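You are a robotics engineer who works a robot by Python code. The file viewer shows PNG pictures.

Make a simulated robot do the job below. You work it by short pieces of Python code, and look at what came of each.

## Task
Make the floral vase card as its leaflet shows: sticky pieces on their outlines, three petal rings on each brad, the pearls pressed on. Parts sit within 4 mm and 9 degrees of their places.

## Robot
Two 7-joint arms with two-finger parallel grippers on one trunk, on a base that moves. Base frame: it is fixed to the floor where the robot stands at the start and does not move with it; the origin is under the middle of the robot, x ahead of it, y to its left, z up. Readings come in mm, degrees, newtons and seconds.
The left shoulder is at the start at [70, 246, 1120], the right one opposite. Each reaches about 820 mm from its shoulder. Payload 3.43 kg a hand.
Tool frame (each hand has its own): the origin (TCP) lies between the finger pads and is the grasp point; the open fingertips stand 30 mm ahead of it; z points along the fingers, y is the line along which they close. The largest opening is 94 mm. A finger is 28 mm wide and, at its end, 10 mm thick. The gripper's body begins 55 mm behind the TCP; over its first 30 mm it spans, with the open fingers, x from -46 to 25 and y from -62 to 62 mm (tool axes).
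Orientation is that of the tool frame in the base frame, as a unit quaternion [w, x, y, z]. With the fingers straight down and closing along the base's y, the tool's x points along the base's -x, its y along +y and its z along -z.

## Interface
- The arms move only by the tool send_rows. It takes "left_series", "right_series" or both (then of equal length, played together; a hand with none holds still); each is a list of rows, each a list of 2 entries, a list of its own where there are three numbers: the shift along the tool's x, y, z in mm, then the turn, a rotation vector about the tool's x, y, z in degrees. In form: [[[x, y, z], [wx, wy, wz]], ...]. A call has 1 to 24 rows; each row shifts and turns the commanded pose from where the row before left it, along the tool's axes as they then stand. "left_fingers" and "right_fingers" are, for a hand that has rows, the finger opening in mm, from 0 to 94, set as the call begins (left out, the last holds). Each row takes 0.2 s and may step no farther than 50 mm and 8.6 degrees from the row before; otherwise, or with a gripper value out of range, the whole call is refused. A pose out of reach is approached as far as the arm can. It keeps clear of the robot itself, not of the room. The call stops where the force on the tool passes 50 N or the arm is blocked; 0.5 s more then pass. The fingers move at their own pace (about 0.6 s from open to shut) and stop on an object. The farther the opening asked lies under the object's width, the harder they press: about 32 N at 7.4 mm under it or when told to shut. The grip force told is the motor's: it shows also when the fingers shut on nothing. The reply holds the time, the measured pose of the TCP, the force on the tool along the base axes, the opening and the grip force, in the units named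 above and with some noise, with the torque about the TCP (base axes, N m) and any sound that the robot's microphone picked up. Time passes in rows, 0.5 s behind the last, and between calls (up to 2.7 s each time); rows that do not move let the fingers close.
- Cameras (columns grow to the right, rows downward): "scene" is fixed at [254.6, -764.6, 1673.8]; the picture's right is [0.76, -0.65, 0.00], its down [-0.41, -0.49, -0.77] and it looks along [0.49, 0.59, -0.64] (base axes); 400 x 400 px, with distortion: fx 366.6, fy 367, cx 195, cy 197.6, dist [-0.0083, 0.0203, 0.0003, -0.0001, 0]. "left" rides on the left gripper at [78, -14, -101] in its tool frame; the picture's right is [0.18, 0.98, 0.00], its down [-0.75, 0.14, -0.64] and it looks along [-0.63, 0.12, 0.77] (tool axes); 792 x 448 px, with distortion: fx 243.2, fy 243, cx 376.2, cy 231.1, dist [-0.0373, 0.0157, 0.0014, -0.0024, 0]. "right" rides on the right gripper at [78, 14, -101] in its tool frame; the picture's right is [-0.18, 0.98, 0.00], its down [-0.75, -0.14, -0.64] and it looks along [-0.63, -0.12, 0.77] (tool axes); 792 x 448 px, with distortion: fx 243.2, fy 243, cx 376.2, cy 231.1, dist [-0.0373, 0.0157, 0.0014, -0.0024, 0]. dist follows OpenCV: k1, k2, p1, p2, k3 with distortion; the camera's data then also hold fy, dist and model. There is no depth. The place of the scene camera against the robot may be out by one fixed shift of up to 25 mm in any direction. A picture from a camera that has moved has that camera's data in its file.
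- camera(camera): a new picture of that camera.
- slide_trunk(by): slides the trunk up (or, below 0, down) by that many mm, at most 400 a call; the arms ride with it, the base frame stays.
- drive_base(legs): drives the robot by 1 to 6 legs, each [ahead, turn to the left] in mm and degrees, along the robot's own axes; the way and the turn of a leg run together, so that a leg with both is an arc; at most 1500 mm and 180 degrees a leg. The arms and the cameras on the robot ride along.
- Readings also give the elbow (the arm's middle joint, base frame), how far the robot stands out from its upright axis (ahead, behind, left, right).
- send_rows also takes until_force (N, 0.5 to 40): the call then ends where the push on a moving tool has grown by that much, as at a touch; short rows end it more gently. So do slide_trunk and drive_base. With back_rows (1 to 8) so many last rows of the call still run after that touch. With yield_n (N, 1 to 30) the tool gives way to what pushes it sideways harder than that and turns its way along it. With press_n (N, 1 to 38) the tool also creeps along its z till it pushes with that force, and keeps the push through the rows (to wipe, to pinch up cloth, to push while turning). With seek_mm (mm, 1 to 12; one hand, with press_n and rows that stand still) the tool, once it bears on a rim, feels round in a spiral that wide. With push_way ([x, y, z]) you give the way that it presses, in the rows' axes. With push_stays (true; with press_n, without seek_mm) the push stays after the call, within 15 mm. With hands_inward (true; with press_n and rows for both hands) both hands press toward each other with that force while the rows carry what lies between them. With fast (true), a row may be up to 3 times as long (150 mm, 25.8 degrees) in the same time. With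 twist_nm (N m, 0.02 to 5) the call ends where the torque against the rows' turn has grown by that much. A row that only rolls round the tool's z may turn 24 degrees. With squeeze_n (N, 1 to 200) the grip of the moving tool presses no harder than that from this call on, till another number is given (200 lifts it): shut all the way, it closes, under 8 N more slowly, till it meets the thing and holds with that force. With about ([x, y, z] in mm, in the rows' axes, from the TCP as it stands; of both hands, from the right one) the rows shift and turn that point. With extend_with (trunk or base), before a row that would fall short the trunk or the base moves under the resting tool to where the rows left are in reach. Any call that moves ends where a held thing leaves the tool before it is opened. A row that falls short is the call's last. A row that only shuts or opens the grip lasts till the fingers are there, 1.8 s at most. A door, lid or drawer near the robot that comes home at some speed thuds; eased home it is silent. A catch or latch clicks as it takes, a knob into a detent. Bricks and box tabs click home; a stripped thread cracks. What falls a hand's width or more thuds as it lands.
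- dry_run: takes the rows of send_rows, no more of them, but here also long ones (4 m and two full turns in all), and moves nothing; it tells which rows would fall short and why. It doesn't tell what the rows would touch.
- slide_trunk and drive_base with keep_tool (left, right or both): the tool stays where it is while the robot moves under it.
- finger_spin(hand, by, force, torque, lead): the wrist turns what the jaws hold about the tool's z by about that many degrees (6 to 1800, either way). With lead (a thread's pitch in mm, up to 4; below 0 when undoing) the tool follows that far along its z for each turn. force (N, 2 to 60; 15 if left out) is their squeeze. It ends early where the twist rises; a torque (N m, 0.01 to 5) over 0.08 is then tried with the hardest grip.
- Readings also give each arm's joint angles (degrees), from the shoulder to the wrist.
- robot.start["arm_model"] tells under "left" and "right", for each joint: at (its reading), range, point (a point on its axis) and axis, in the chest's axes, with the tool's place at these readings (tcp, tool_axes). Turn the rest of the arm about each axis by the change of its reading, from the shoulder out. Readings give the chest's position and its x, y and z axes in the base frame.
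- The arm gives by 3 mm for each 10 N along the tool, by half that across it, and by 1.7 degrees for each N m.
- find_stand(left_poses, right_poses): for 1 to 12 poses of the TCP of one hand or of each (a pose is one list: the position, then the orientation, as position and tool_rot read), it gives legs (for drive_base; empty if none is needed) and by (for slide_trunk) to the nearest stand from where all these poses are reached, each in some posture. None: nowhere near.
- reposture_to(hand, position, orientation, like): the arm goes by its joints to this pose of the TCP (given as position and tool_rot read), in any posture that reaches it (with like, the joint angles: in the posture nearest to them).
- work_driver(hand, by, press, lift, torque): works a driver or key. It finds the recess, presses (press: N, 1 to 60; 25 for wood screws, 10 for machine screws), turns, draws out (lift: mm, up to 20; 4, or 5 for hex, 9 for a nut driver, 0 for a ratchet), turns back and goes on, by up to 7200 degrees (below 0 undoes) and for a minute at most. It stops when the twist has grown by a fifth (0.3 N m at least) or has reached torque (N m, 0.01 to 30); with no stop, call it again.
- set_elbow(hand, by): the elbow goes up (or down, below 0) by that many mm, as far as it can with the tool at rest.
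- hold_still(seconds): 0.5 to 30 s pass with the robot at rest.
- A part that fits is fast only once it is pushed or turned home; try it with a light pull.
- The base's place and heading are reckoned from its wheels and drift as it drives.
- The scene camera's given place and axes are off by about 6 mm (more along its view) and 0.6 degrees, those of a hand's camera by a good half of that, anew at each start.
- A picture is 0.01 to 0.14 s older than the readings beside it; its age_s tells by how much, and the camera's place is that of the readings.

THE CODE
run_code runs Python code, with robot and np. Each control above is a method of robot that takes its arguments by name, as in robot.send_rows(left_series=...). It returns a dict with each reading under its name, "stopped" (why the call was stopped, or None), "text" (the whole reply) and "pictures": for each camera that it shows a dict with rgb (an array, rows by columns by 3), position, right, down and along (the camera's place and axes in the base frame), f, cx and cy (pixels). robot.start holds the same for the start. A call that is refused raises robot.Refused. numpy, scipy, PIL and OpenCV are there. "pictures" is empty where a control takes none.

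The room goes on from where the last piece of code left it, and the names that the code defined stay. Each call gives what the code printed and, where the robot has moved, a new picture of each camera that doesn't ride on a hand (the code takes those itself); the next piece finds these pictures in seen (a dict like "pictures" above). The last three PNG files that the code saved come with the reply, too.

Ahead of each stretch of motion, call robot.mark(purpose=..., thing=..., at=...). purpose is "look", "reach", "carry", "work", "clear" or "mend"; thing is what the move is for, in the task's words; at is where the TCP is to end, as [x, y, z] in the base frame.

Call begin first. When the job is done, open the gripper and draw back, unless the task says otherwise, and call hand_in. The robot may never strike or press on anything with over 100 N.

Request:
begin()

```text
The code runs in /workdir/runs/start0.
t: 0.0
left_position: [493.4, 316.7, 1093.5]
left_tool_rot: [0.0, 0.0, 1.0, 0.001]
left_force: [-0.3, -0.1, -0.8]
left_torque: [0.01, -0.03, -0.01]
left_gripper_width: 94.0
left_finger_force: 0.0
left_joint angles: [162.0, -5.3, -15.5, 96.9, 33.1, -79.5, 5.2]
left_elbow: [188.9, 226.8, 1384.4]
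right_position: [353.7, -64.2, 1072.4]
right_tool_rot: [0.0, 0.0, 1.0, -0.001]
right_force: [0.4, 0.2, -0.7]
right_torque: [0.0, 0.0, 0.03]
right_gripper_width: 94.0
right_finger_force: 0.1
right_joint angles: [169.4, 12.6, 41.1, 120.0, 1.3, -72.3, 69.3]
right_elbow: [146.1, -289.0, 1398.0]
trunk travel left (down, up): [-700.0, 140.0]
robot x, y, heading: [-6.0, -5.1, -0.3]
stands out: [540.0, 272.0, 380.0, 361.0]
chest position: [-0.1, 0.0, 1119.1]
chest axes: [[1.0, 0.0, -0.0001], [0.0, 1.0, 0.0], [0.0001, 0.0, 1.0]]
at 0 s; pictures: scene
```

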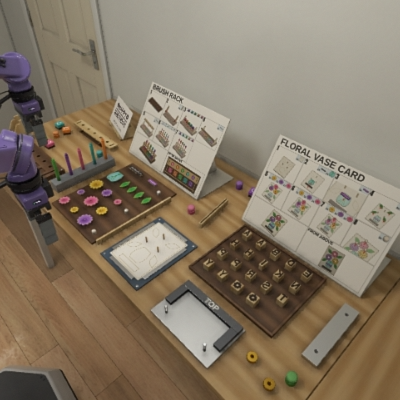

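```python
from PIL import Image
import cv2, json
print(robot.start.keys())
def save(p,name,s=1):
    im=Image.fromarray(p['rgb'])
    if s!=1: im=im.resize((int(im.width*s),int(im.height*s)),Image.LANCZOS)
    im.save(name)
P={}
for c in ['scene','left','right']:
    r=robot.camera(camera=c)
    P[c]=r['pictures'][c]
    print(c,{k:v for k,v in P[c].items() if k!='rgb'})
save(P['scene'],'scene.png',3);save(P['left'],'left.png',2);save(P['right'],'right.png',2)
print(robot.start['arm_model'])
```

```text
dict_keys(['stopped', 'text', 't', 'left_position', 'left_tool_rot', 'left_force', 'left_torque', 'left_gripper_width', 'left_finger_force', 'left_joint angles', 'left_elbow', 'right_position', 'right_tool_rot', 'right_force', 'right_torque', 'right_gripper_width', 'right_finger_force', 'right_joint angles', 'right_elbow', 'trunk travel left (down, up)', 'robot x, y, heading', 'stands out', 'chest position', 'chest axes', 'pictures', 'arm_model'])
scene {'position': array([ 254.6, -764.6, 1673.8]), 'right': array([ 0.7641, -0.6451,  0.    ]), 'down': array([-0.4145, -0.4909, -0.7663]), 'along': array([ 0.4943,  0.5855, -0.6425]), 'f': 366.6, 'cx': 195.0, 'cy': 197.6, 'fy': 367.0, 'dist': array([-0.0083,  0.0203,  0.0003, -0.0001,  0.    ]), 'model': 'radial', 'age_s': 0.027}
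left {'position': array([ 415.6,  303.5, 1194.4]), 'right': array([-1.839e-01,  9.829e-01, -8.000e-04]), 'down': array([0.7548, 0.1417, 0.6406]), 'along': array([ 0.6297,  0.1173, -0.7679]), 'f': 243.2, 'cx': 376.2, 'cy': 231.1, 'fy': 243.0, 'dist': array([-0.0373,  0.0157,  0.0014, -0.0024,  0.    ]), 'model': 'radial', 'age_s': 0.05}
right {'position': array([ 274.8,  -49.2, 1172.6]), 'right': array([ 0.1827,  0.9831, -0.002 ]), 'down': array([ 0.7533, -0.1386,  0.6429]), 'along': array([ 0.6318, -0.1191, -0.7659]), 'f': 243.2, 'cx': 376.2, 'cy': 231.1, 'fy': 243.0, 'dist': array([-0.0373,  0.0157,  0.0014, -0.0024,  0.    ]), 'model': 'radial', 'age_s': 0.049}
{'left': {'at': [162.0, -5.33, -15.52, 96.9, 33.11, -79.54, 5.2], 'range': [[-66.0, 170.0], [-23.0, 147.0], [-147.0, 147.0], [2.0, 144.0], [-164.0, 164.0], [-164.0, 164.0], [-172.0, 172.0]], 'point': [[69.9, 177.0, 0.1], [69.9, 246.2, 0.1], [96.6, 238.1, 82.3], [186.4, 227.2, 266.1], [292.9, 254.9, 251.8], [493.2, 317.6, 164.0], [493.2, 317.6, 109.0]], 'axis': [[0.0, -1.0, 0.0], [-0.9511, 0.0, 0.309], [-0.3077, 0.093, -0.9469], [-0.2269, 0.9593, 0.1679], [-0.8804, -0.2757, 0.3858], [-0.0788, -0.8623, 0.5002], [-0.0006, 0.0001, 1.0]], 'slides': [False, False, False, False, False, False, False], 'tcp': [493.3, 317.6, -26.0], 'tool_axes': [[-1.0, 0.0001, -0.0006], [0.0001, 1.0, -0.0001], [0.0006, -0.0001, -1.0]]}, 'right': {'at': [169.37, 12.6, 41.11, 120.04, 1.27, -72.27, 69.26], 'range': [[-66.0, 170.0], [-23.0, 147.0], [-147.0, 147.0], [2.0, 144.0], [-164.0, 164.0], [-164.0, 164.0], [-172.0, 172.0]], 'point': [[69.9, -177.1, 0.1], [69.9, -246.3, 0.1], [85.5, -265.3, 83.4], [144.7, -290.5, 277.8], [222.1, -215.4, 251.3], [352.7, -64.2, 142.5], [352.7, -64.2, 87.5]], 'axis': [[0.0, -1.0, 0.0], [0.9829, 0.0, -0.1843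], [0.1799, -0.2182, 0.9592], [-0.616, 0.7353, 0.2828], [0.5739, 0.6647, -0.4783], [0.8099, -0.3066, -0.5001], [0.0002, 0.0002, -1.0]], 'slides': [False, False, False, False, False, False, False], 'tcp': [352.7, -64.2, -47.5], 'tool_axes': [[-1.0, -0.0001, -0.0002], [-0.0001, 1.0, 0.0002], [0.0002, 0.0002, -1.0]]}}
at 0 s; pictures: scene.png, left.png, right.png
```

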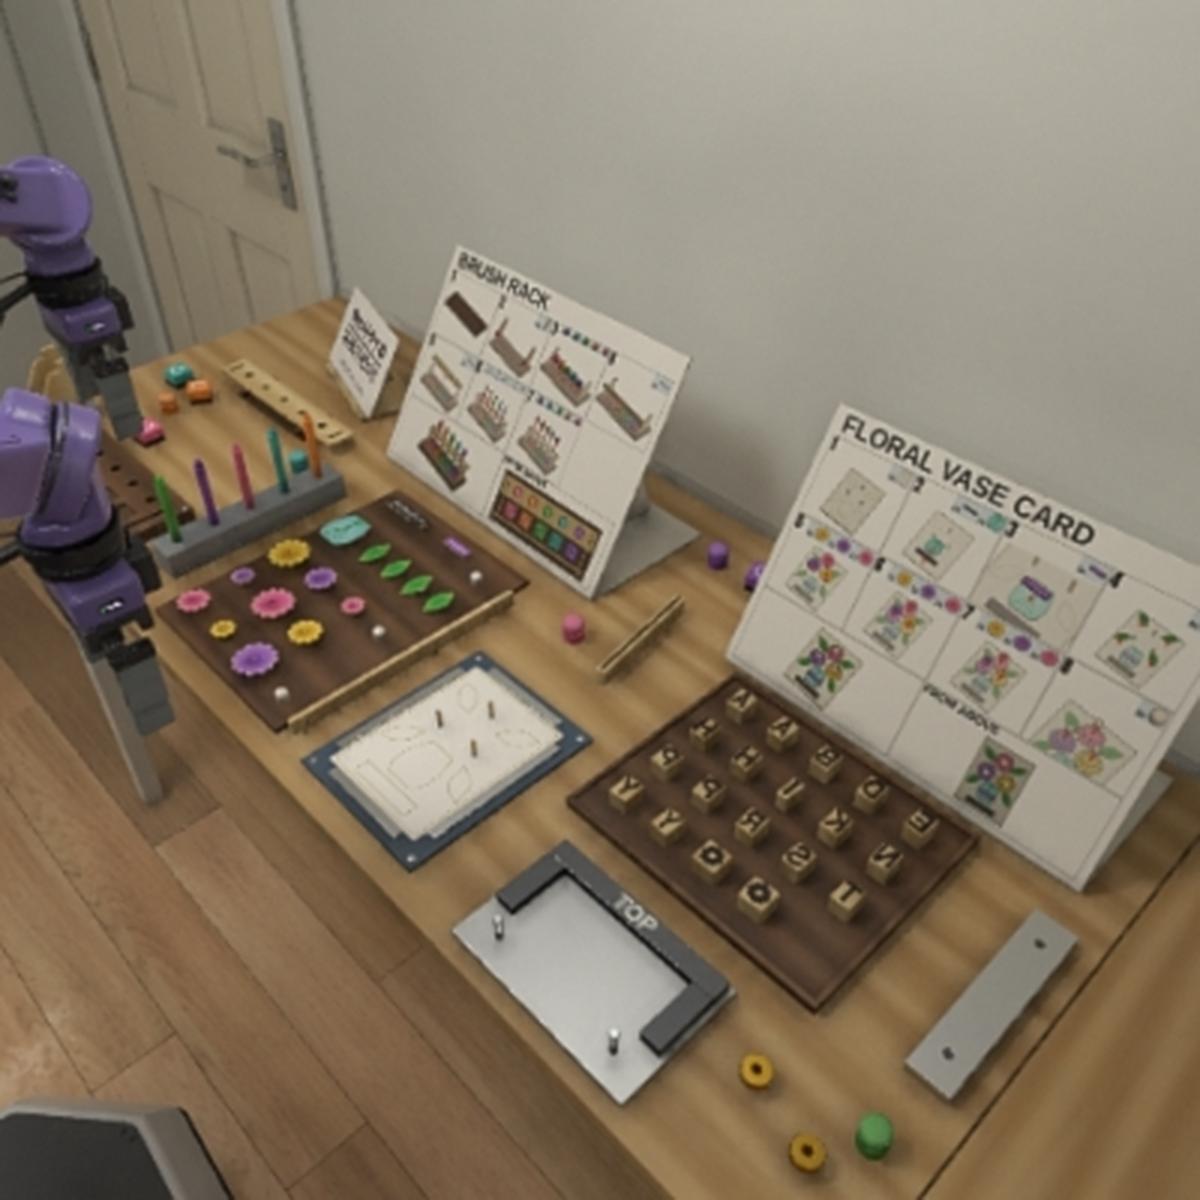

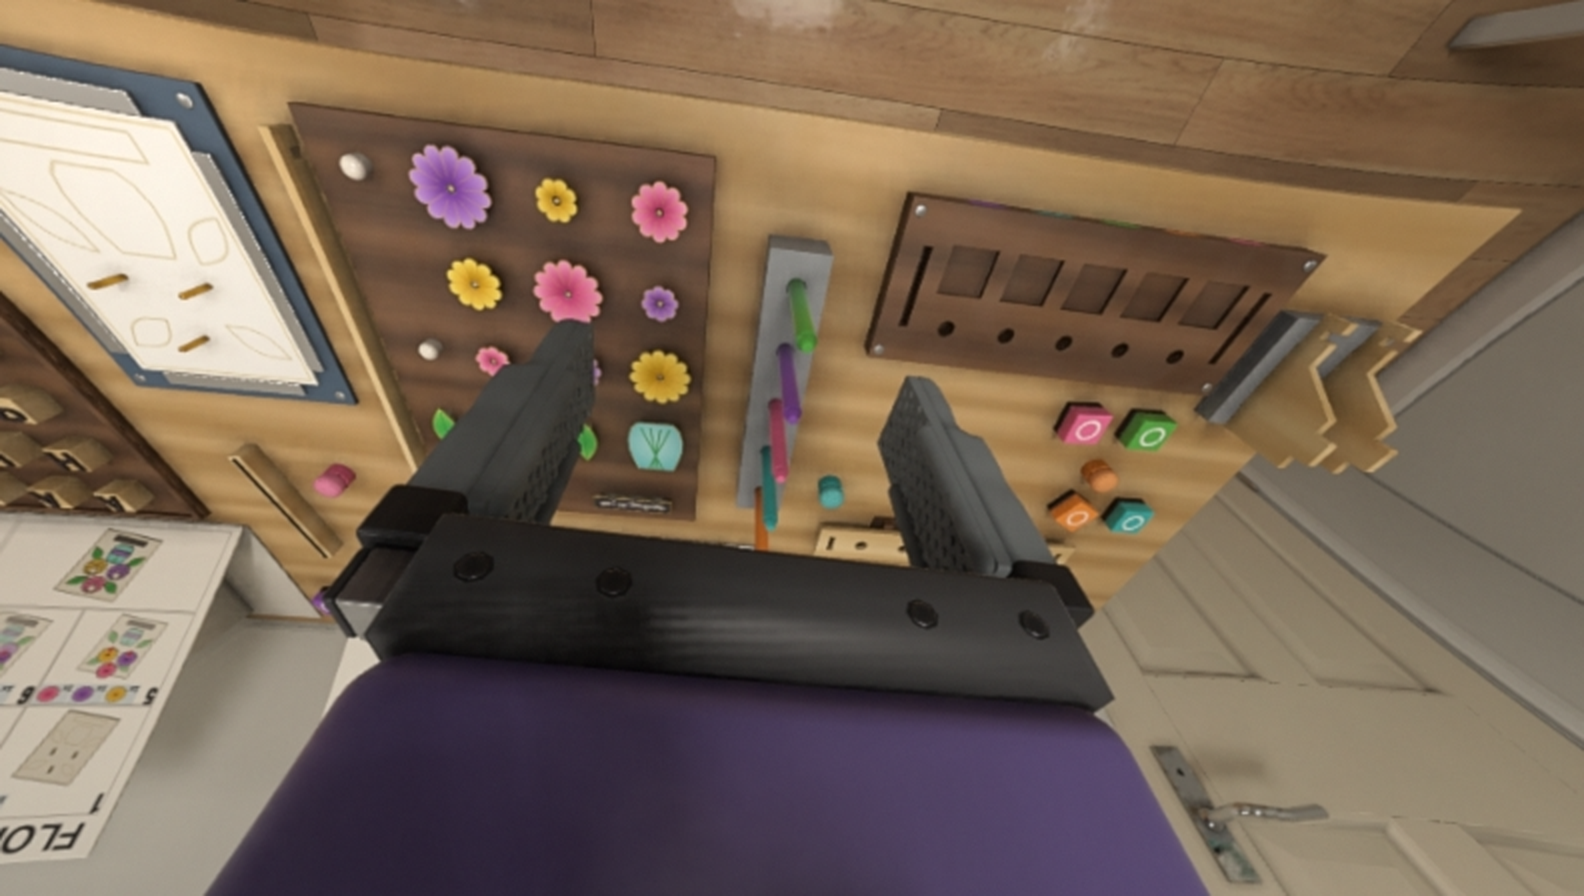

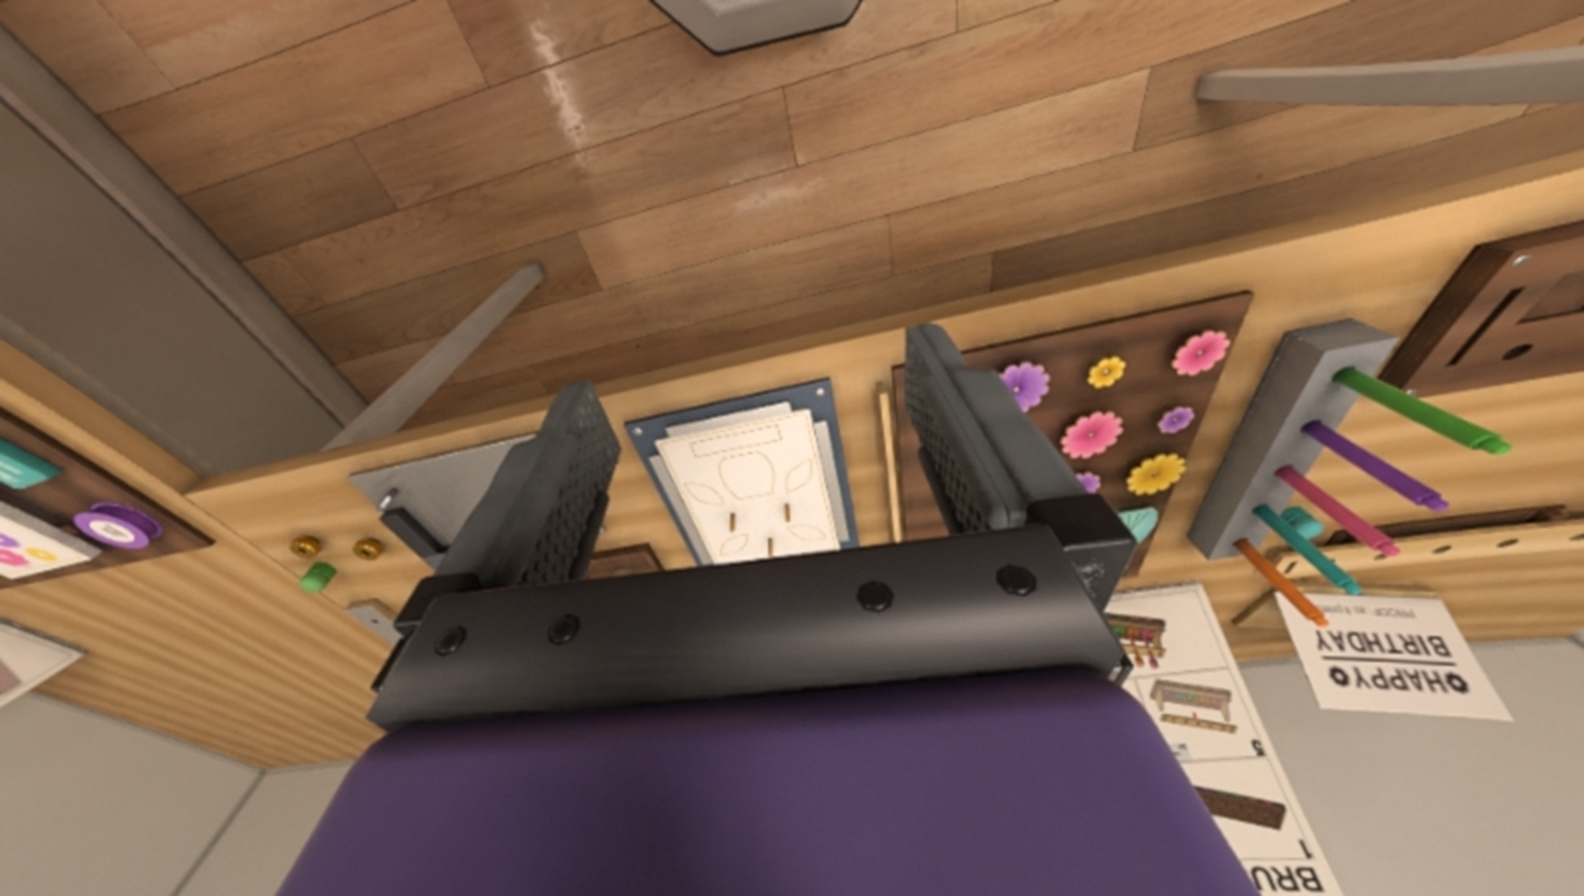

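```python
def grab(c,n=1):
    ims=[];p=None
    for i in range(n):
        p=robot.camera(camera=c)['pictures'][c]; ims.append(p['rgb'].astype(float))
    p=dict(p); p['rgb']=np.clip(np.mean(ims,0)+.5,0,255).astype(np.uint8); return p
def crop(p,box,s,name,rot=False):
    im=Image.fromarray(p['rgb']).crop(box)
    im=im.resize((int(im.width*s),int(im.height*s)),Image.BICUBIC)
    if rot: im=im.rotate(180)
    im.save(name)
S0=grab('scene',12)
crop(S0,(235,125,400,305),7,'a.png')
L0=grab('left',6);R0=grab('right',6)
crop(L0,(0,240,150,448),6,'b.png',True)
crop(S0,(45,150,205,300),7,'c.png')
```

```text
at 0 s; pictures: a.png, b.png, c.png
```

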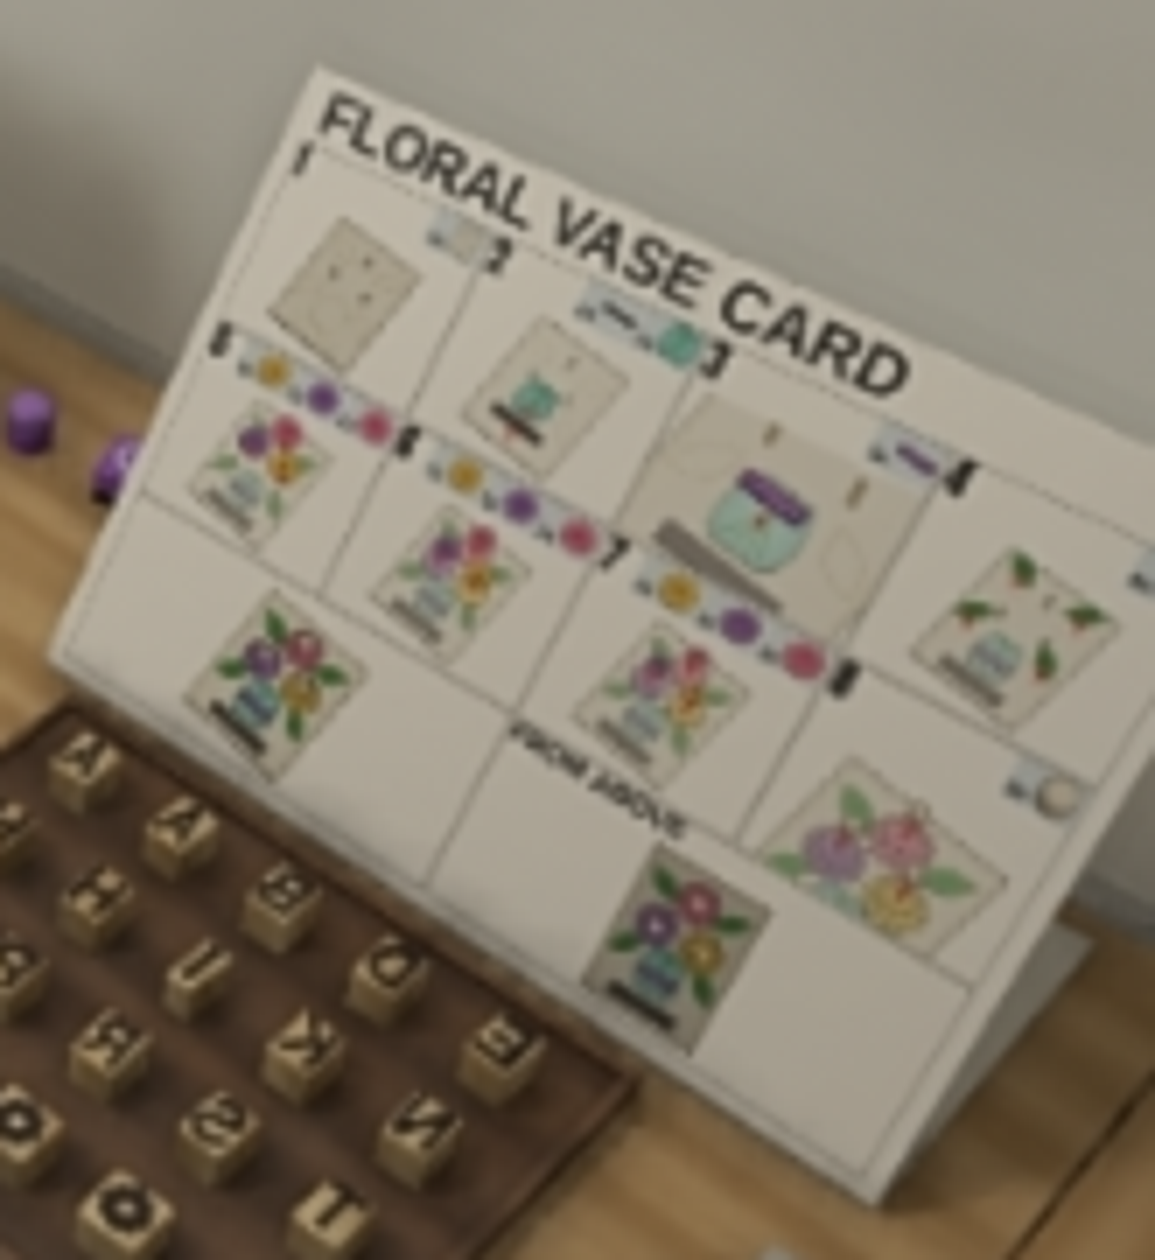

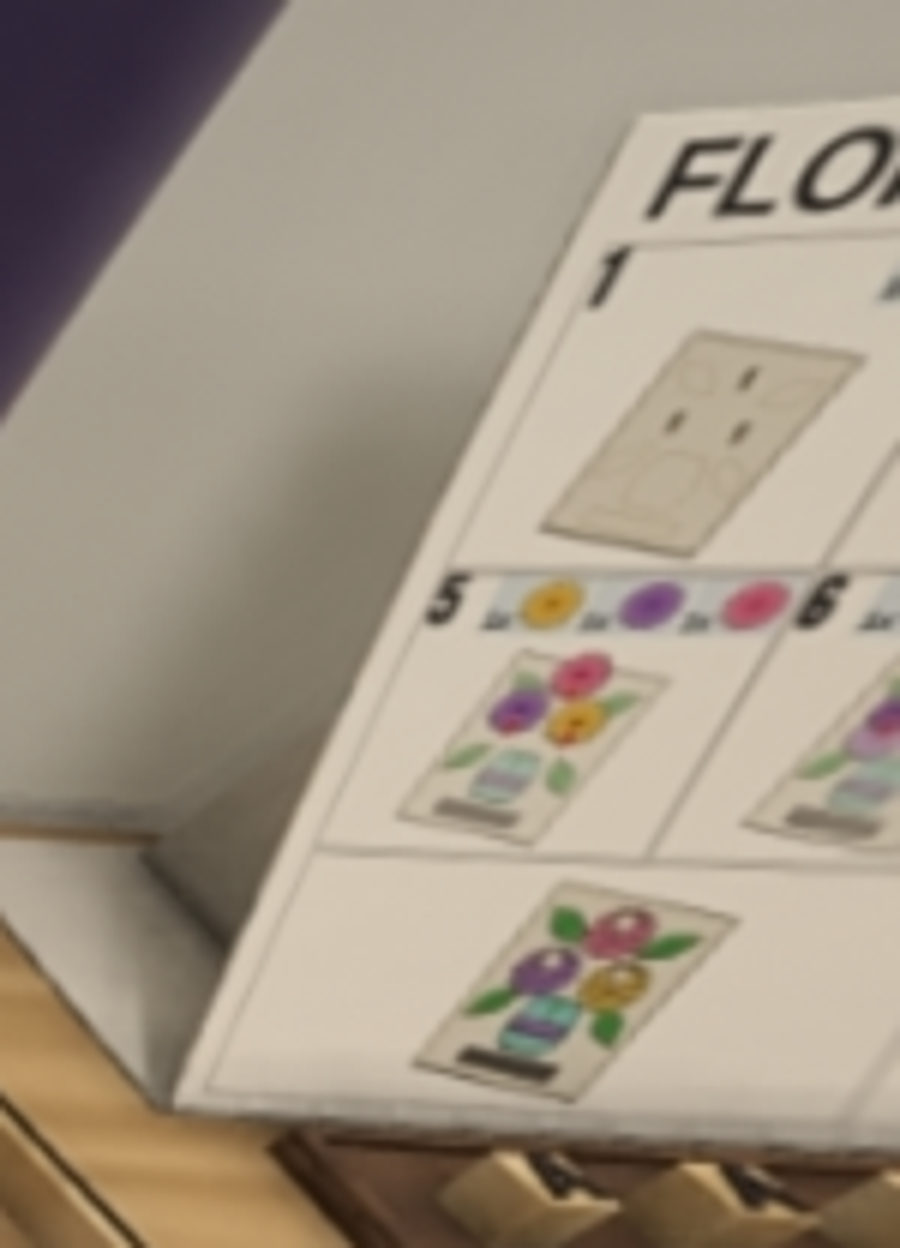

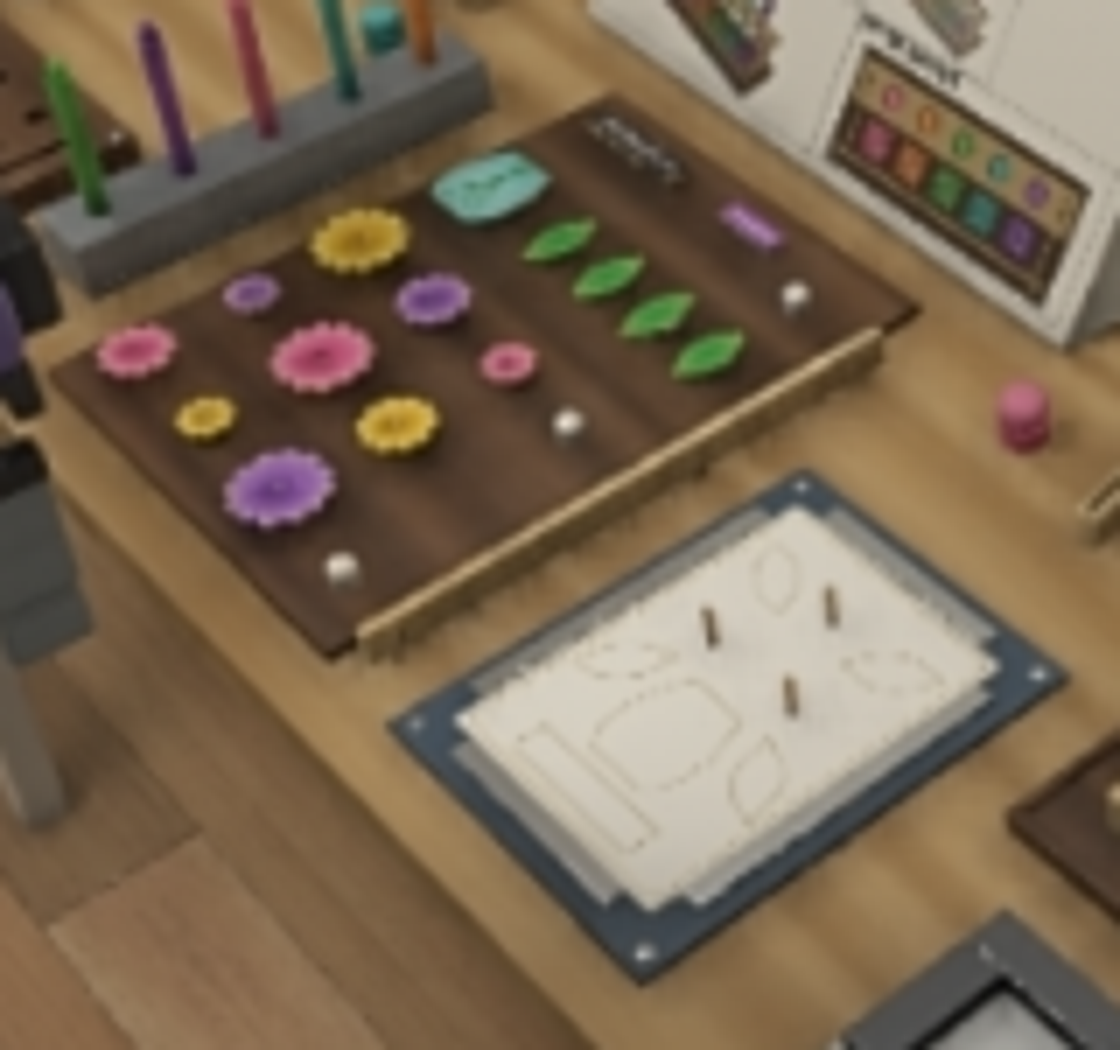

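```python
from scipy.spatial.transform import Rotation as Rot
from scipy.optimize import least_squares
def K(p): return np.array([[p['f'],0,p['cx']],[0,p.get('fy',p['f']),p['cy']],[0,0,1.]])
def RC(p):
    M=np.array([p['right'],p['down'],p['along']],float); u,s,v=np.linalg.svd(M); return u@v
def ray(p,uv):
    x=cv2.undistortPointsIter(np.array(uv,float).reshape(-1,1,2),K(p),np.array(p['dist']),None,None,(3,50,1e-9)).reshape(-1,2)
    d=np.c_[x,np.ones(len(x))]@RC(p); d/=np.linalg.norm(d,axis=1)[:,None]
    return d[0] if np.ndim(uv)==1 else d
def proj(p,X):
    X=np.asarray(X,float); sh=X.shape
    c=(X.reshape(-1,3)-p['position'])@RC(p).T
    x=c[:,0]/c[:,2];y=c[:,1]/c[:,2];r2=x*x+y*y;k1,k2,p1,p2,k3=p['dist']
    f=1+k1*r2+k2*r2*r2+k3*r2**3
    xd=x*f+2*p1*x*y+p2*(r2+2*x*x); yd=y*f+p1*(r2+2*y*y)+2*p2*x*y
    o=np.c_[p['f']*xd+p['cx'],p['fy']*yd+p['cy']]
    o[c[:,2]<=0]=-1e4
    return o.reshape(sh[:-1]+(2,))
def onz(p,uv,z):
    d=ray(p,uv); o=p['position']
    t=(z-o[2])/d[...,2]
    return o+d*np.asarray(t)[...,None]
def tri(obs):
    A=np.zeros((3,3));b=np.zeros(3)
    for p,uv in obs:
        d=ray(p,uv);M=np.eye(3)-np.outer(d,d);A+=M;b+=M@p['position']
    X=np.linalg.solve(A,b)
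    return X,[np.round(proj(p,X)-uv,1) for p,uv in obs]
def ortho(p,x0,x1,y0,y1,z,s):
    # picture up = +x, picture left = +y
    xs=x1-(np.arange(int((x1-x0)*s))+.5)/s; ys=y1-(np.arange(int((y1-y0)*s))+.5)/s
    X,Y=np.meshgrid(xs,ys,indexing='ij')
    uv=proj(p,np.stack([X,Y,np.full_like(X,z)],-1)).astype(np.float32)
    return cv2.remap(p['rgb'],uv[...,0],uv[...,1],cv2.INTER_CUBIC)
def grid(im,x0,x1,y0,y1,s,st=20):
    im=im.copy()
    for x in np.arange(np.ceil(x0/st)*st,x1,st):
        r=int((x1-x)*s); cv2.line(im,(0,r),(12,r),(255,0,0),1); cv2.putText(im,str(int(x)),(14,r+4),0,.4,(255,0,0),1)
        for y in np.arange(np.ceil(y0/st)*st,y1,st):
            cv2.circle(im,(int((y1-y)*s),r),1,(0,0,255),-1)
    for y in np.arange(np.ceil(y0/st)*st,y1,st):
        c=int((y1-y)*s); cv2.line(im,(c,0),(c,12),(255,0,0),1); cv2.putText(im,str(int(y)),(c-12,24),0,.4,(255,0,0),1)
    return im
h=lambda a,b:(np.array([a,b])+.5)/2-.5
for n,l,r_,s in [('pinkM',(659,212),(1201,352),(193,600)),('yelS',(556,201),(1106,371),(222,628)),('pinkL',(568,294),(1092,435),(272,603)),('yelL',(660,377),(1156,474),(289,553)),('purS',(660,304),(1177,420),(242,576)),('screw',(184,100),(821,392),(313,761)),('traycorner',(716,156),(1252,292),(157,609))]:
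    print(n,tri([(L0,h(*l)),(R0,h(*r_))]),tri([(L0,h(*l)),(R0,h(*r_)),(S0,(np.array(s)+.5)/3-.5)]))
```

```text
pinkM (array([502.19542009, 256.33150258, 840.67340291]), [array([ 0.2, -0.4]), array([-0.2,  0.4])]) (array([511.21554101, 258.14865607, 848.25311017]), [array([0.3, 8.4]), array([2.2, 7.8]), array([-4.2,  5. ])])
yelS (array([507.70532435, 188.8352664 , 839.70347285]), [array([ 0.2, -0.5]), array([-0.2,  0.5])]) (array([515.91149201, 191.37884103, 848.04111139]), [array([0.6, 8. ]), array([3. , 7.5]), array([-4. ,  5.2])])
pinkL (array([570.86112459, 193.55590353, 840.55880859]), [array([ 0. , -0.1]), array([-0. ,  0.1])]) (array([580.2902545 , 196.18502183, 845.74435336]), [array([1.1, 7.6]), array([1.7, 5.9]), array([-3.6,  5.1])])
yelL (array([628.973988  , 265.03485592, 840.84786784]), [array([-0.,  0.]), array([ 0., -0.])]) (array([641.21811904, 268.67290897, 843.09722139]), [array([1.5, 7.4]), array([0.6, 5.3]), array([-3.3,  5.1])])
purS (array([566.0667965 , 261.06888033, 841.44472154]), [array([ 0., -0.]), array([-0.,  0.])]) (array([576.16390434, 263.74785849, 845.82826249]), [array([0.9, 7.8]), array([1.2, 6.1]), array([-3.7,  4.9])])
screw (array([496.19368971, -33.5341347 , 825.83225185]), [array([ 0.2, -0.4]), array([-0.1,  0.3])]) (array([503.54234239, -30.19897469, 832.48284512]), [array([2.1, 8.2]), array([2.8, 5.9]), array([-4.,  5.])])
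traycorner (array([466.00176399, 288.29926789, 825.026018  ]), [array([-0.1,  0.2]), array([ 0.1, -0.2])]) (array([475.57449943, 288.93190855, 834.32749032]), [array([-1. ,  9.6]), array([2.6, 8.5]), array([-4.9,  4.9])])
at 0 s; pictures: none, as the robot has not moved
```

```python
b=(440,820,-220,320)
Image.fromarray(grid(ortho(L0,*b,838,2.5),*b,2.5)).save('a.png')
Image.fromarray(grid(ortho(R0,*b,830,2.5),*b,2.5)).save('b.png')
crop(L0,(130,40,380,270),6,'c.png',True)
```

```text
at 0 s; pictures: a.png, b.png, c.png
```

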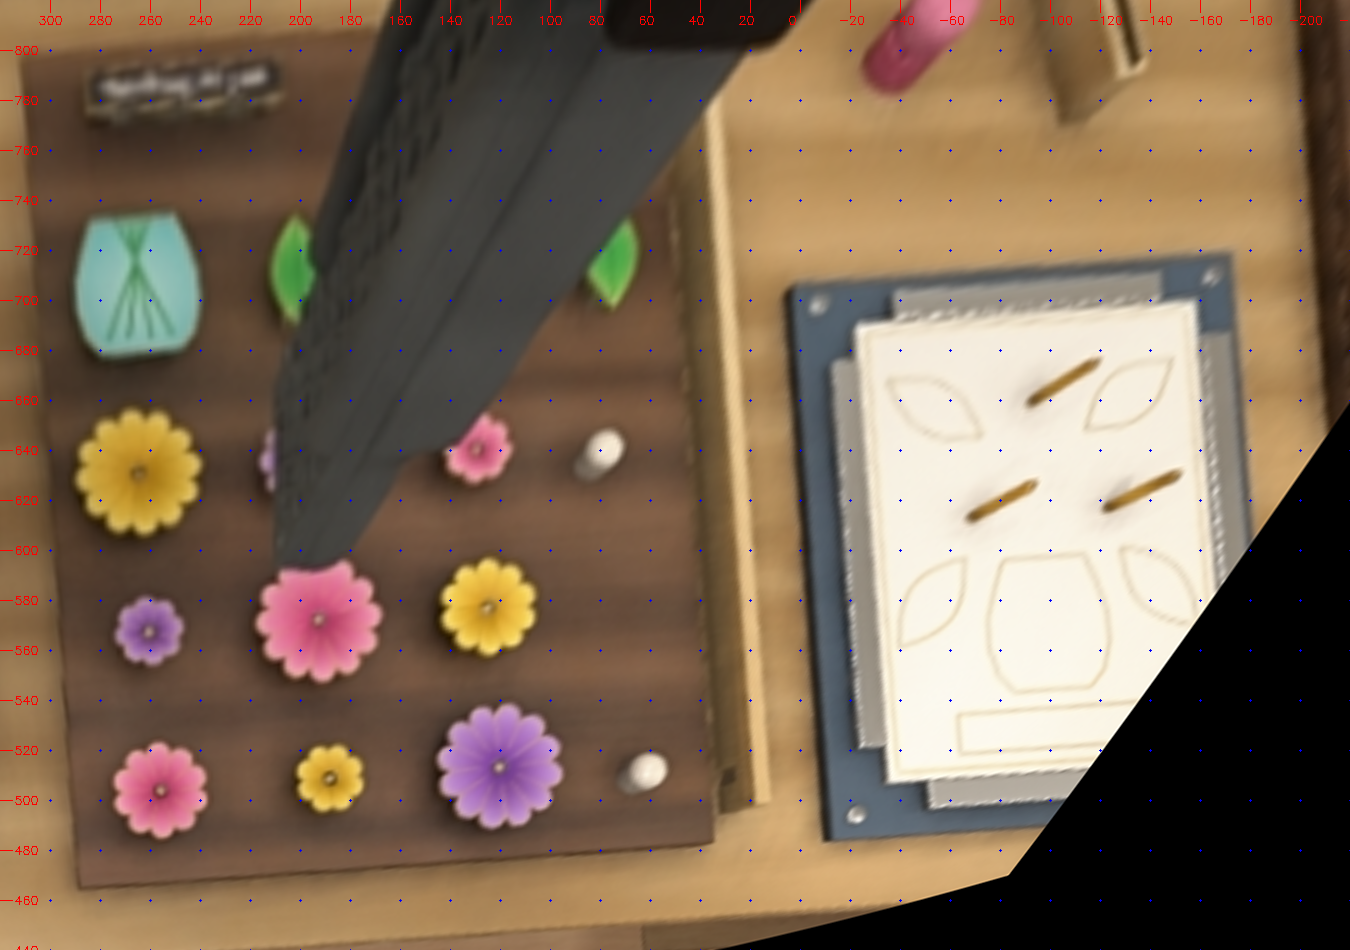

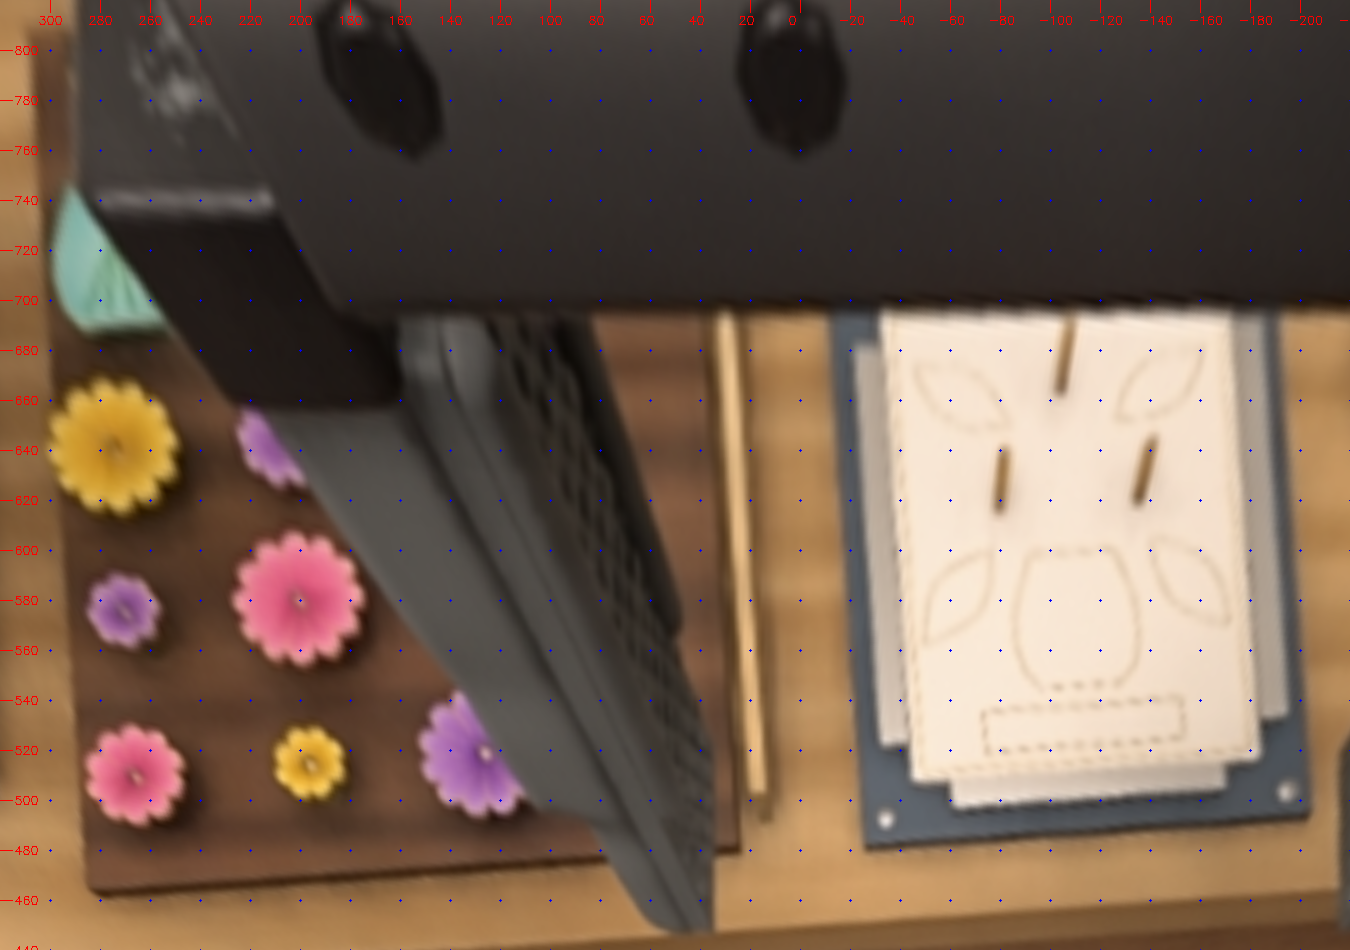

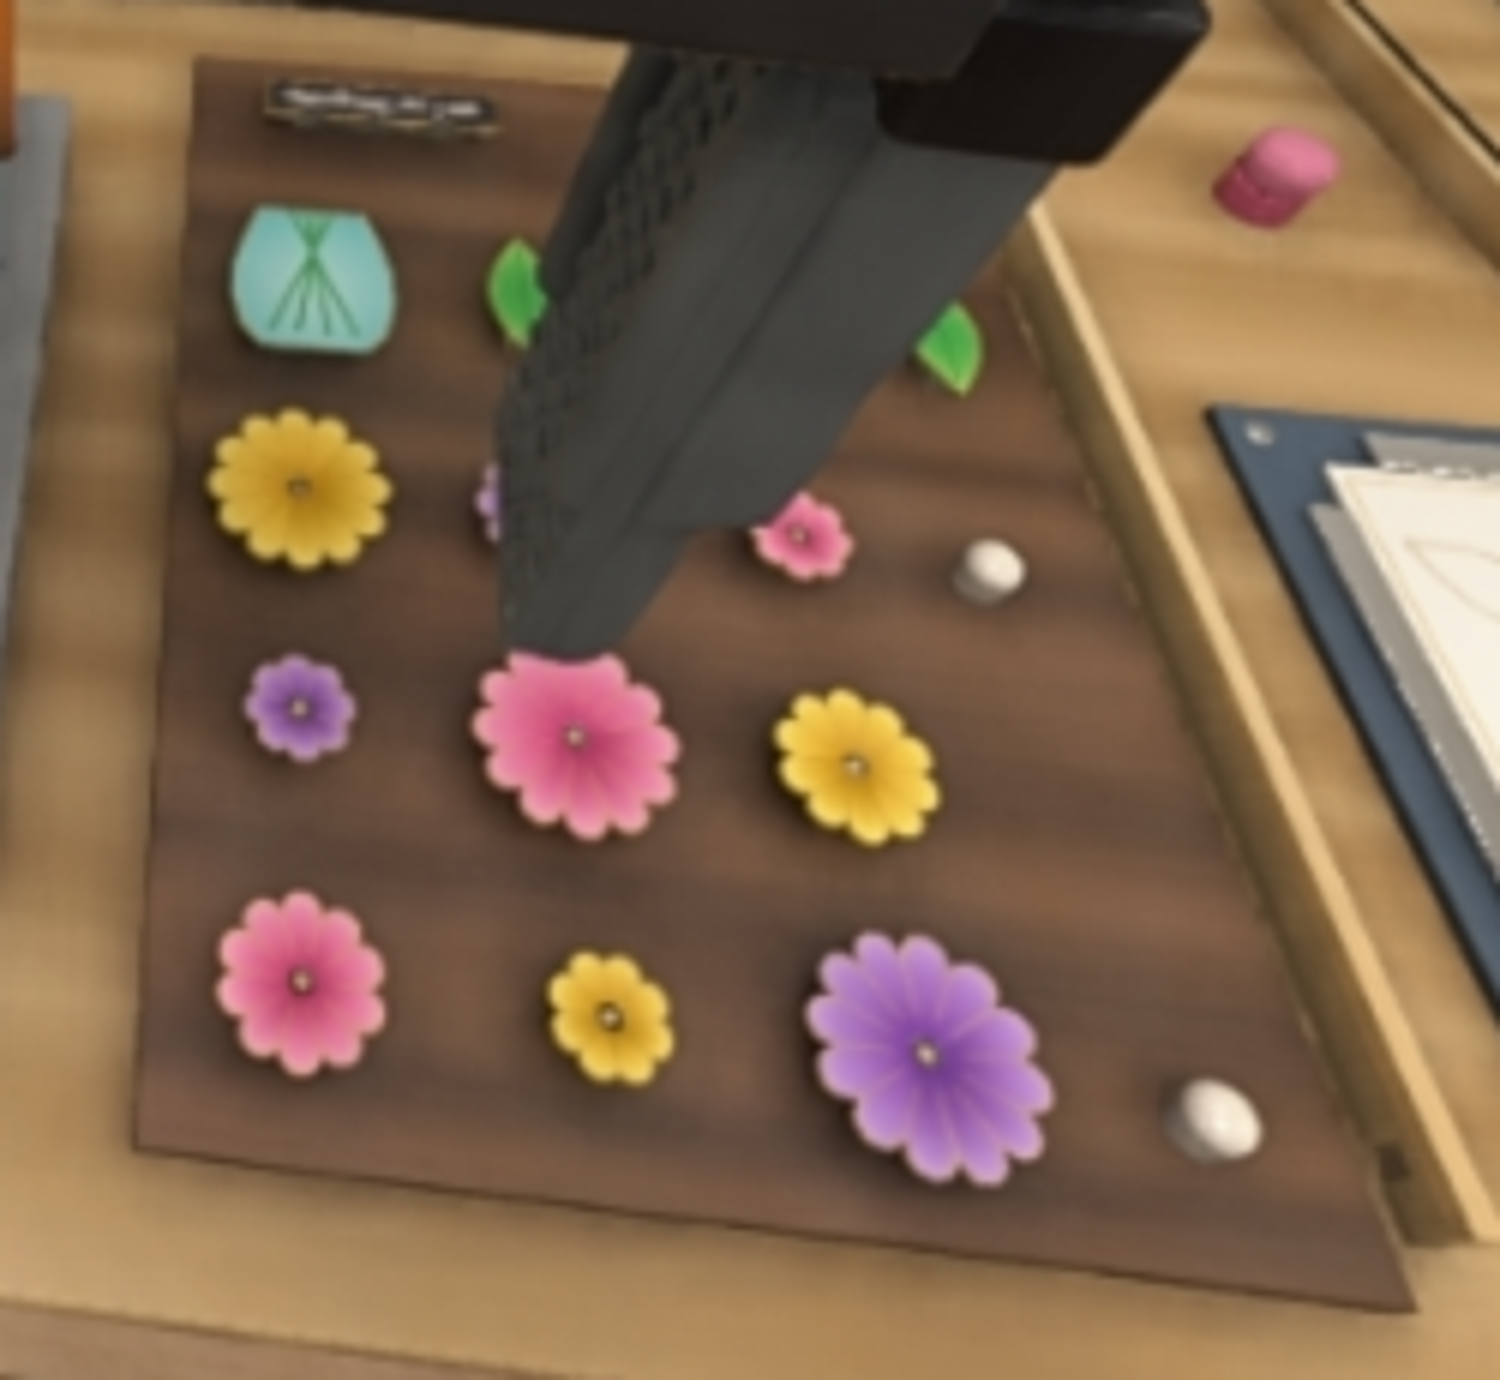

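```python
# fix the scene camera from points known by the hand cameras
pts=[((659,212),(1201,352),(193,600)),((556,201),(1106,371),(222,628)),((568,294),(1092,435),(272,603)),((660,377),(1156,474),(289,553)),((660,304),(1177,420),(242,576)),((184,100),(821,392),(313,761)),((716,156),(1252,292),(157,609))]
Xs=[tri([(L0,h(*l)),(R0,h(*r_))])[0] for l,r_,s in pts]; us=[(np.array(s)+.5)/3-.5 for l,r_,s in pts]
def shifted(p,d):
    q=dict(p); q['position']=p['position']+d; return q
res=least_squares(lambda d:np.r_[(proj(shifted(S0,d),np.array(Xs))-np.array(us)).ravel(),d/30],np.zeros(3)); print(res.x,res.fun.round(1))
S1=shifted(S0,res.x)
sa=lambda a,b:np.array([235+(a+.5)/7-.5,125+(b+.5)/7-.5])
lb=lambda a,b:np.array([150-(a+.5)/6-.5,448-(b+.5)/6-.5])
print('TL',tri([(S1,sa(318,66)),(L0,lb(638,116))]))
print('BL',tri([(S1,sa(48,658)),(L0,lb(174,1105))]))
print('BR',onz(S1,sa(875,1200),824))
print('above',onz(S1,sa(675,950),860))
for n,p,uv in [('legR',R0,h(540,270)),('legL',R0,h(1200,88)),('legL',L0,h(1450,42)),('basefront',R0,h(720,52)),('basefront',R0,h(850,22))]:
    print(n,onz(p,uv,0),onz(p,uv,150))
print('brads',tri([(L0,h(124,279)),(R0,h(732,513))]),tri([(L0,h(208,289)),(R0,h(787,504))]),tri([(L0,h(90,285)),(R0,h(732,530))]),tri([(L0,h(181,295)),(R0,h(787,520))]))
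def qdown(yaw):
    q=(Rot.from_euler('z',yaw,degrees=True)*Rot.from_quat([0,1,0,0])).as_quat(); return [q[3],q[0],q[1],q[2]]
poses=[[790,245,868]+qdown(-90),[790,140,868]+qdown(-90),[780,70,868]+qdown(0),[667,-144,862]+qdown(-45),[667,-144,920]+qdown(-45),[585,-155,862]+qdown(45),[502,256,868]+qdown(0),[528,-112,862]+qdown(-90),[662,-64,862]+qdown(45)]
r=robot.find_stand(left_poses=poses); print(r['text'])
```

```text
[-27.65105714  -6.27394164 -15.73772797] [-0.2  0.3  0.5  0.4  0.2 -0.  -0.5  0.1 -0.2 -0.1  1.  -1.  -1.   0.5
 -0.9 -0.2 -0.5]
TL (array([1069.51292782, -180.46706958, 1080.99410632]), [array([ 0. , -0.1]), array([ 0.1, -0.3])])
BL (array([ 917.82375016, -191.92615987,  823.65779199]), [array([ 0.1, -0.2]), array([ 0. , -0.3])])
BR [ 941.38867668 -609.54341997  824.        ]
above [ 956.63361732 -500.42959815  860.        ]
legR [ 560.23380003 -619.37424181    0.        ] [ 523.72086296 -546.43706266  150.        ]
legL [464.18154694 797.81705107   0.        ] [439.95569666 689.46590178 150.        ]
legL [ 159.20827724 1567.67797448    0.        ] [ 191.40750565 1408.91483301  150.        ]
basefront [ 246.67824819 -107.15330879    0.        ] [250.27560685 -99.73987171 150.        ]
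basefront [247.63197117 134.16378587   0.        ] [251.10732877 110.70773275 150.        ]
brads (array([ 624.36171716, -136.84484055,  826.33595753]), [array([ 0.7, -0.8]), array([-0.1,  0.7])]) (array([620.00505926, -79.66941286, 828.01985911]), [array([ 0.6, -0.8]), array([-0.1,  0.7])]) (array([ 621.96639675, -135.20167854,  849.84040667]), [array([-0. ,  0.1]), array([ 0., -0.])]) (array([618.36062292, -80.24750519, 849.07934672]), [array([-0.1,  0.1]), array([ 0. , -0.1])])
legs: [[0.0, -26.6], [167.7, 0.0], [0.0, 11.6]]
by: 0.0
at 0 s; pictures: scene
```

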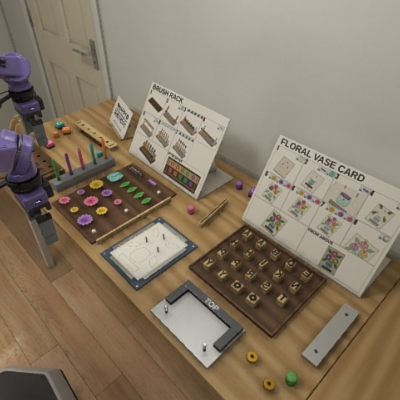

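```python
AM=robot.start['arm_model']
def fk(hand,q):
    m=AM[hand]; R=np.eye(3); t=np.zeros(3); pts=[]
    for i in range(7):
        a=np.array(m['axis'][i]);a=a/np.linalg.norm(a);p=np.array(m['point'][i])
        pts.append(R@p+t)
        Ri=Rot.from_rotvec(a*np.radians(q[i]-m['at'][i])).as_matrix()
        t=R@(p-Ri@p)+t; R=R@Ri
    return R@np.array(m['tcp'])+t, R@np.array(m['tool_axes']).T, pts
def Rdown(yaw): return (Rot.from_euler('z',yaw,degrees=True)*Rot.from_quat([0,1,0,0])).as_matrix()
def ik(hand,pos,R,stand,q0=None,cz=1119):
    Rb=Rot.from_euler('z',stand[2],degrees=True).as_matrix()
    pc=Rb.T@(np.array(pos)-[stand[0],stand[1],cz]); Rc=Rb.T@R
    m=AM[hand]; rg=np.array(m['range']); q0=np.array(m['at'] if q0 is None else q0,float)
    def f(q):
        p,Rr,_=fk(hand,q)
        return np.r_[p-pc,200*Rot.from_matrix(Rr@Rc.T).as_rotvec(),0.01*(q-q0)]
    r=least_squares(f,np.clip(q0,rg[:,0]+3.1,rg[:,1]-3.1),bounds=(rg[:,0]+3,rg[:,1]-3))
    return r.x,np.linalg.norm(r.fun[:6])
T=[([790,245,868],3),([790,140,868],3),([780,70,868],3),([667,-144,862],-42),([667,-144,920],-42),([585,-155,862],-135),([585,-155,862],45),([580,-62,862],140),([502,256,868],3),([508,189,868],3),([508,189,920],3),([528,-112,862],3),([662,-64,862],50)]
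for st in [(180,0,0),(160,-11,-8),(140,-17,-14),(110,-19,-20)]:
    print(st)
    for p,y in T:
        q,e=ik('left',p,Rdown(y),st); print('  ',p,y,q.round(0),round(e,1))
# gripper masks
def mk(poly):
    m=np.ones((448,792),np.uint8); cv2.fillPoly(m,[(np.array(poly)/2).astype(np.int32)],0); return m
mR=mk([(275,896),(385,730),(365,720),(400,610),(440,570),(535,435),(570,380),(595,380),(622,460),(590,578),(700,565),(945,535),(905,400),(905,325),(935,320),(1000,370),(1090,490),(1138,540),(1105,610),(1135,680),(1245,896)])
```

```text
(180, 0, 0)
   [790, 245, 868] 3 [121.  -9. -11.  71.  35. -61.  10.] 0.0
   [790, 140, 868] 3 [120. -19.  -8.  67.  38. -64.  21.] 0.0
   [780, 70, 868] 3 [120. -20.   3.  64.  26. -64.  35.] 0.0
   [667, -144, 862] -42 [106. -20.  53.  58. -29. -77.  43.] 0.0
   [667, -144, 920] -42 [115. -20.  52.  60. -19. -80.  42.] 0.0
   [585, -155, 862] -135 [115. -20.  54.  77. -32. -68. -40.] 0.0
   [585, -155, 862] 45 [115. -20.  54.  77. -32. -68. 140.] 0.0
   [580, -62, 862] 140 [143. -20.  31. 106.  21. -32. 169.] 47.3
   [502, 256, 868] 3 [156.  -2.  -3. 141.  17. -19.  -5.] 5.9
   [508, 189, 868] 3 [158. -13.  10. 140.  34. -20.  -5.] 0.0
   [508, 189, 920] 3 [167.   1.  13. 141.  -1. -32.  32.] 2.2
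   [528, -112, 862] 3 [131. -20.  50.  97. -26. -51.  95.] 0.0
   [662, -64, 862] 50 [126. -20.  33.  79.  -6. -56. 114.] 0.0
(160, -11, -8)
   [790, 245, 868] 3 [123.  -0. -16.  75.  34. -58.   6.] 0.0
   [790, 140, 868] 3 [122. -11. -12.  73.  37. -60.  17.] 0.0
   [780, 70, 868] 3 [122. -18. -10.  71.  39. -61.  24.] 0.0
   [667, -144, 862] -42 [120. -20.  30.  69.  -4. -62.  28.] 0.0
   [667, -144, 920] -42 [128. -20.  31.  70.   4. -68.  27.] 0.0
   [585, -155, 862] -135 [128. -20.  38.  85. -12. -54. -55.] 0.0
   [585, -155, 862] 45 [128. -20.  38.  85. -12. -54. 125.] 0.0
   [580, -62, 862] 140 [145. -20.  23. 109.  26. -33. 169.] 29.6
   [502, 256, 868] 3 [156.   5. -15. 141.  10. -20.  -4.] 14.1
   [508, 189, 868] 3 [156.  -3.  -1. 141.  17. -20.   5.] 9.7
   [508, 189, 920] 3 [167. -17.  -3. 141.  43. -39.  -7.] 14.9
   [528, -112, 862] 3 [140. -20.  39. 104.  -9. -41.  80.] 0.0
   [662, -64, 862] 50 [132. -20.  19.  87.  10. -50. 100.] 0.0
(140, -17, -14)
   [790, 245, 868] 3 [124.   7. -20.  76.  33. -58.   4.] 0.0
   [790, 140, 868] 3 [123.  -4. -16.  76.  36. -59.  14.] 0.0
   [780, 70, 868] 3 [122. -12. -13.  74.  38. -60.  21.] 0.0
   [667, -144, 862] -42 [125. -20.  18.  74.  10. -57.  17.] 0.0
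   [667, -144, 920] -42 [133. -20.  19.  75.  16. -64.  17.] 0.0
   [585, -155, 862] -135 [133. -19.  29.  90.  -2. -49. -64.] 0.0
   [585, -155, 862] 45 [133. -20.  28.  90.   0. -48. 114.] 0.0
   [580, -62, 862] 140 [145. -20.  17. 110.  29. -34. 169.] 17.1
   [502, 256, 868] 3 [158.  10. -24. 141.   8. -20.  -7.] 14.6
   [508, 189, 868] 3 [156.   2. -10. 141.  13. -20.   5.] 13.8
   [508, 189, 920] 3 [167.  -1. -11. 141.  16. -35.   9.] 19.1
   [528, -112, 862] 3 [144. -20.  31. 108.   3. -37.  68.] 0.0
   [662, -64, 862] 50 [134. -20.  10.  91.  22. -48.  90.] 0.0
(110, -19, -20)
   [790, 245, 868] 3 [123.  14. -24.  73.  32. -59.   4.] 0.0
   [790, 140, 868] 3 [122.   3. -19.  74.  35. -60.  13.] 0.0
   [780, 70, 868] 3 [121.  -4. -17.  73.  37. -60.  20.] 0.0
   [667, -144, 862] -42 [126. -20.   6.  76.  23. -56.   7.] 0.0
   [667, -144, 920] -42 [133. -20.   7.  77.  28. -63.   8.] 0.0
   [585, -155, 862] -135 [132. -12.  24.  92.  -4. -48. -65.] 0.0
   [585, -155, 862] 45 [135. -20.  18.  92.  13. -46. 103.] 0.0
   [580, -62, 862] 140 [144. -20.   9. 110.  32. -37. 169.] 5.0
   [502, 256, 868] 3 [159.  12. -33. 141.  11. -19. -13.] 6.5
   [508, 189, 868] 3 [156.   5. -19. 141.  15. -20.  -1.] 8.9
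   [508, 189, 920] 3 [167.   1. -20. 141.  16. -34.   5.] 14.0
   [528, -112, 862] 3 [145. -20.  21. 110.  15. -36.  56.] 0.0
   [662, -64, 862] 50 [133. -20.  -1.  91.  34. -49.  81.] 0.0
at 0 s; pictures: none, as the robot has not moved
```

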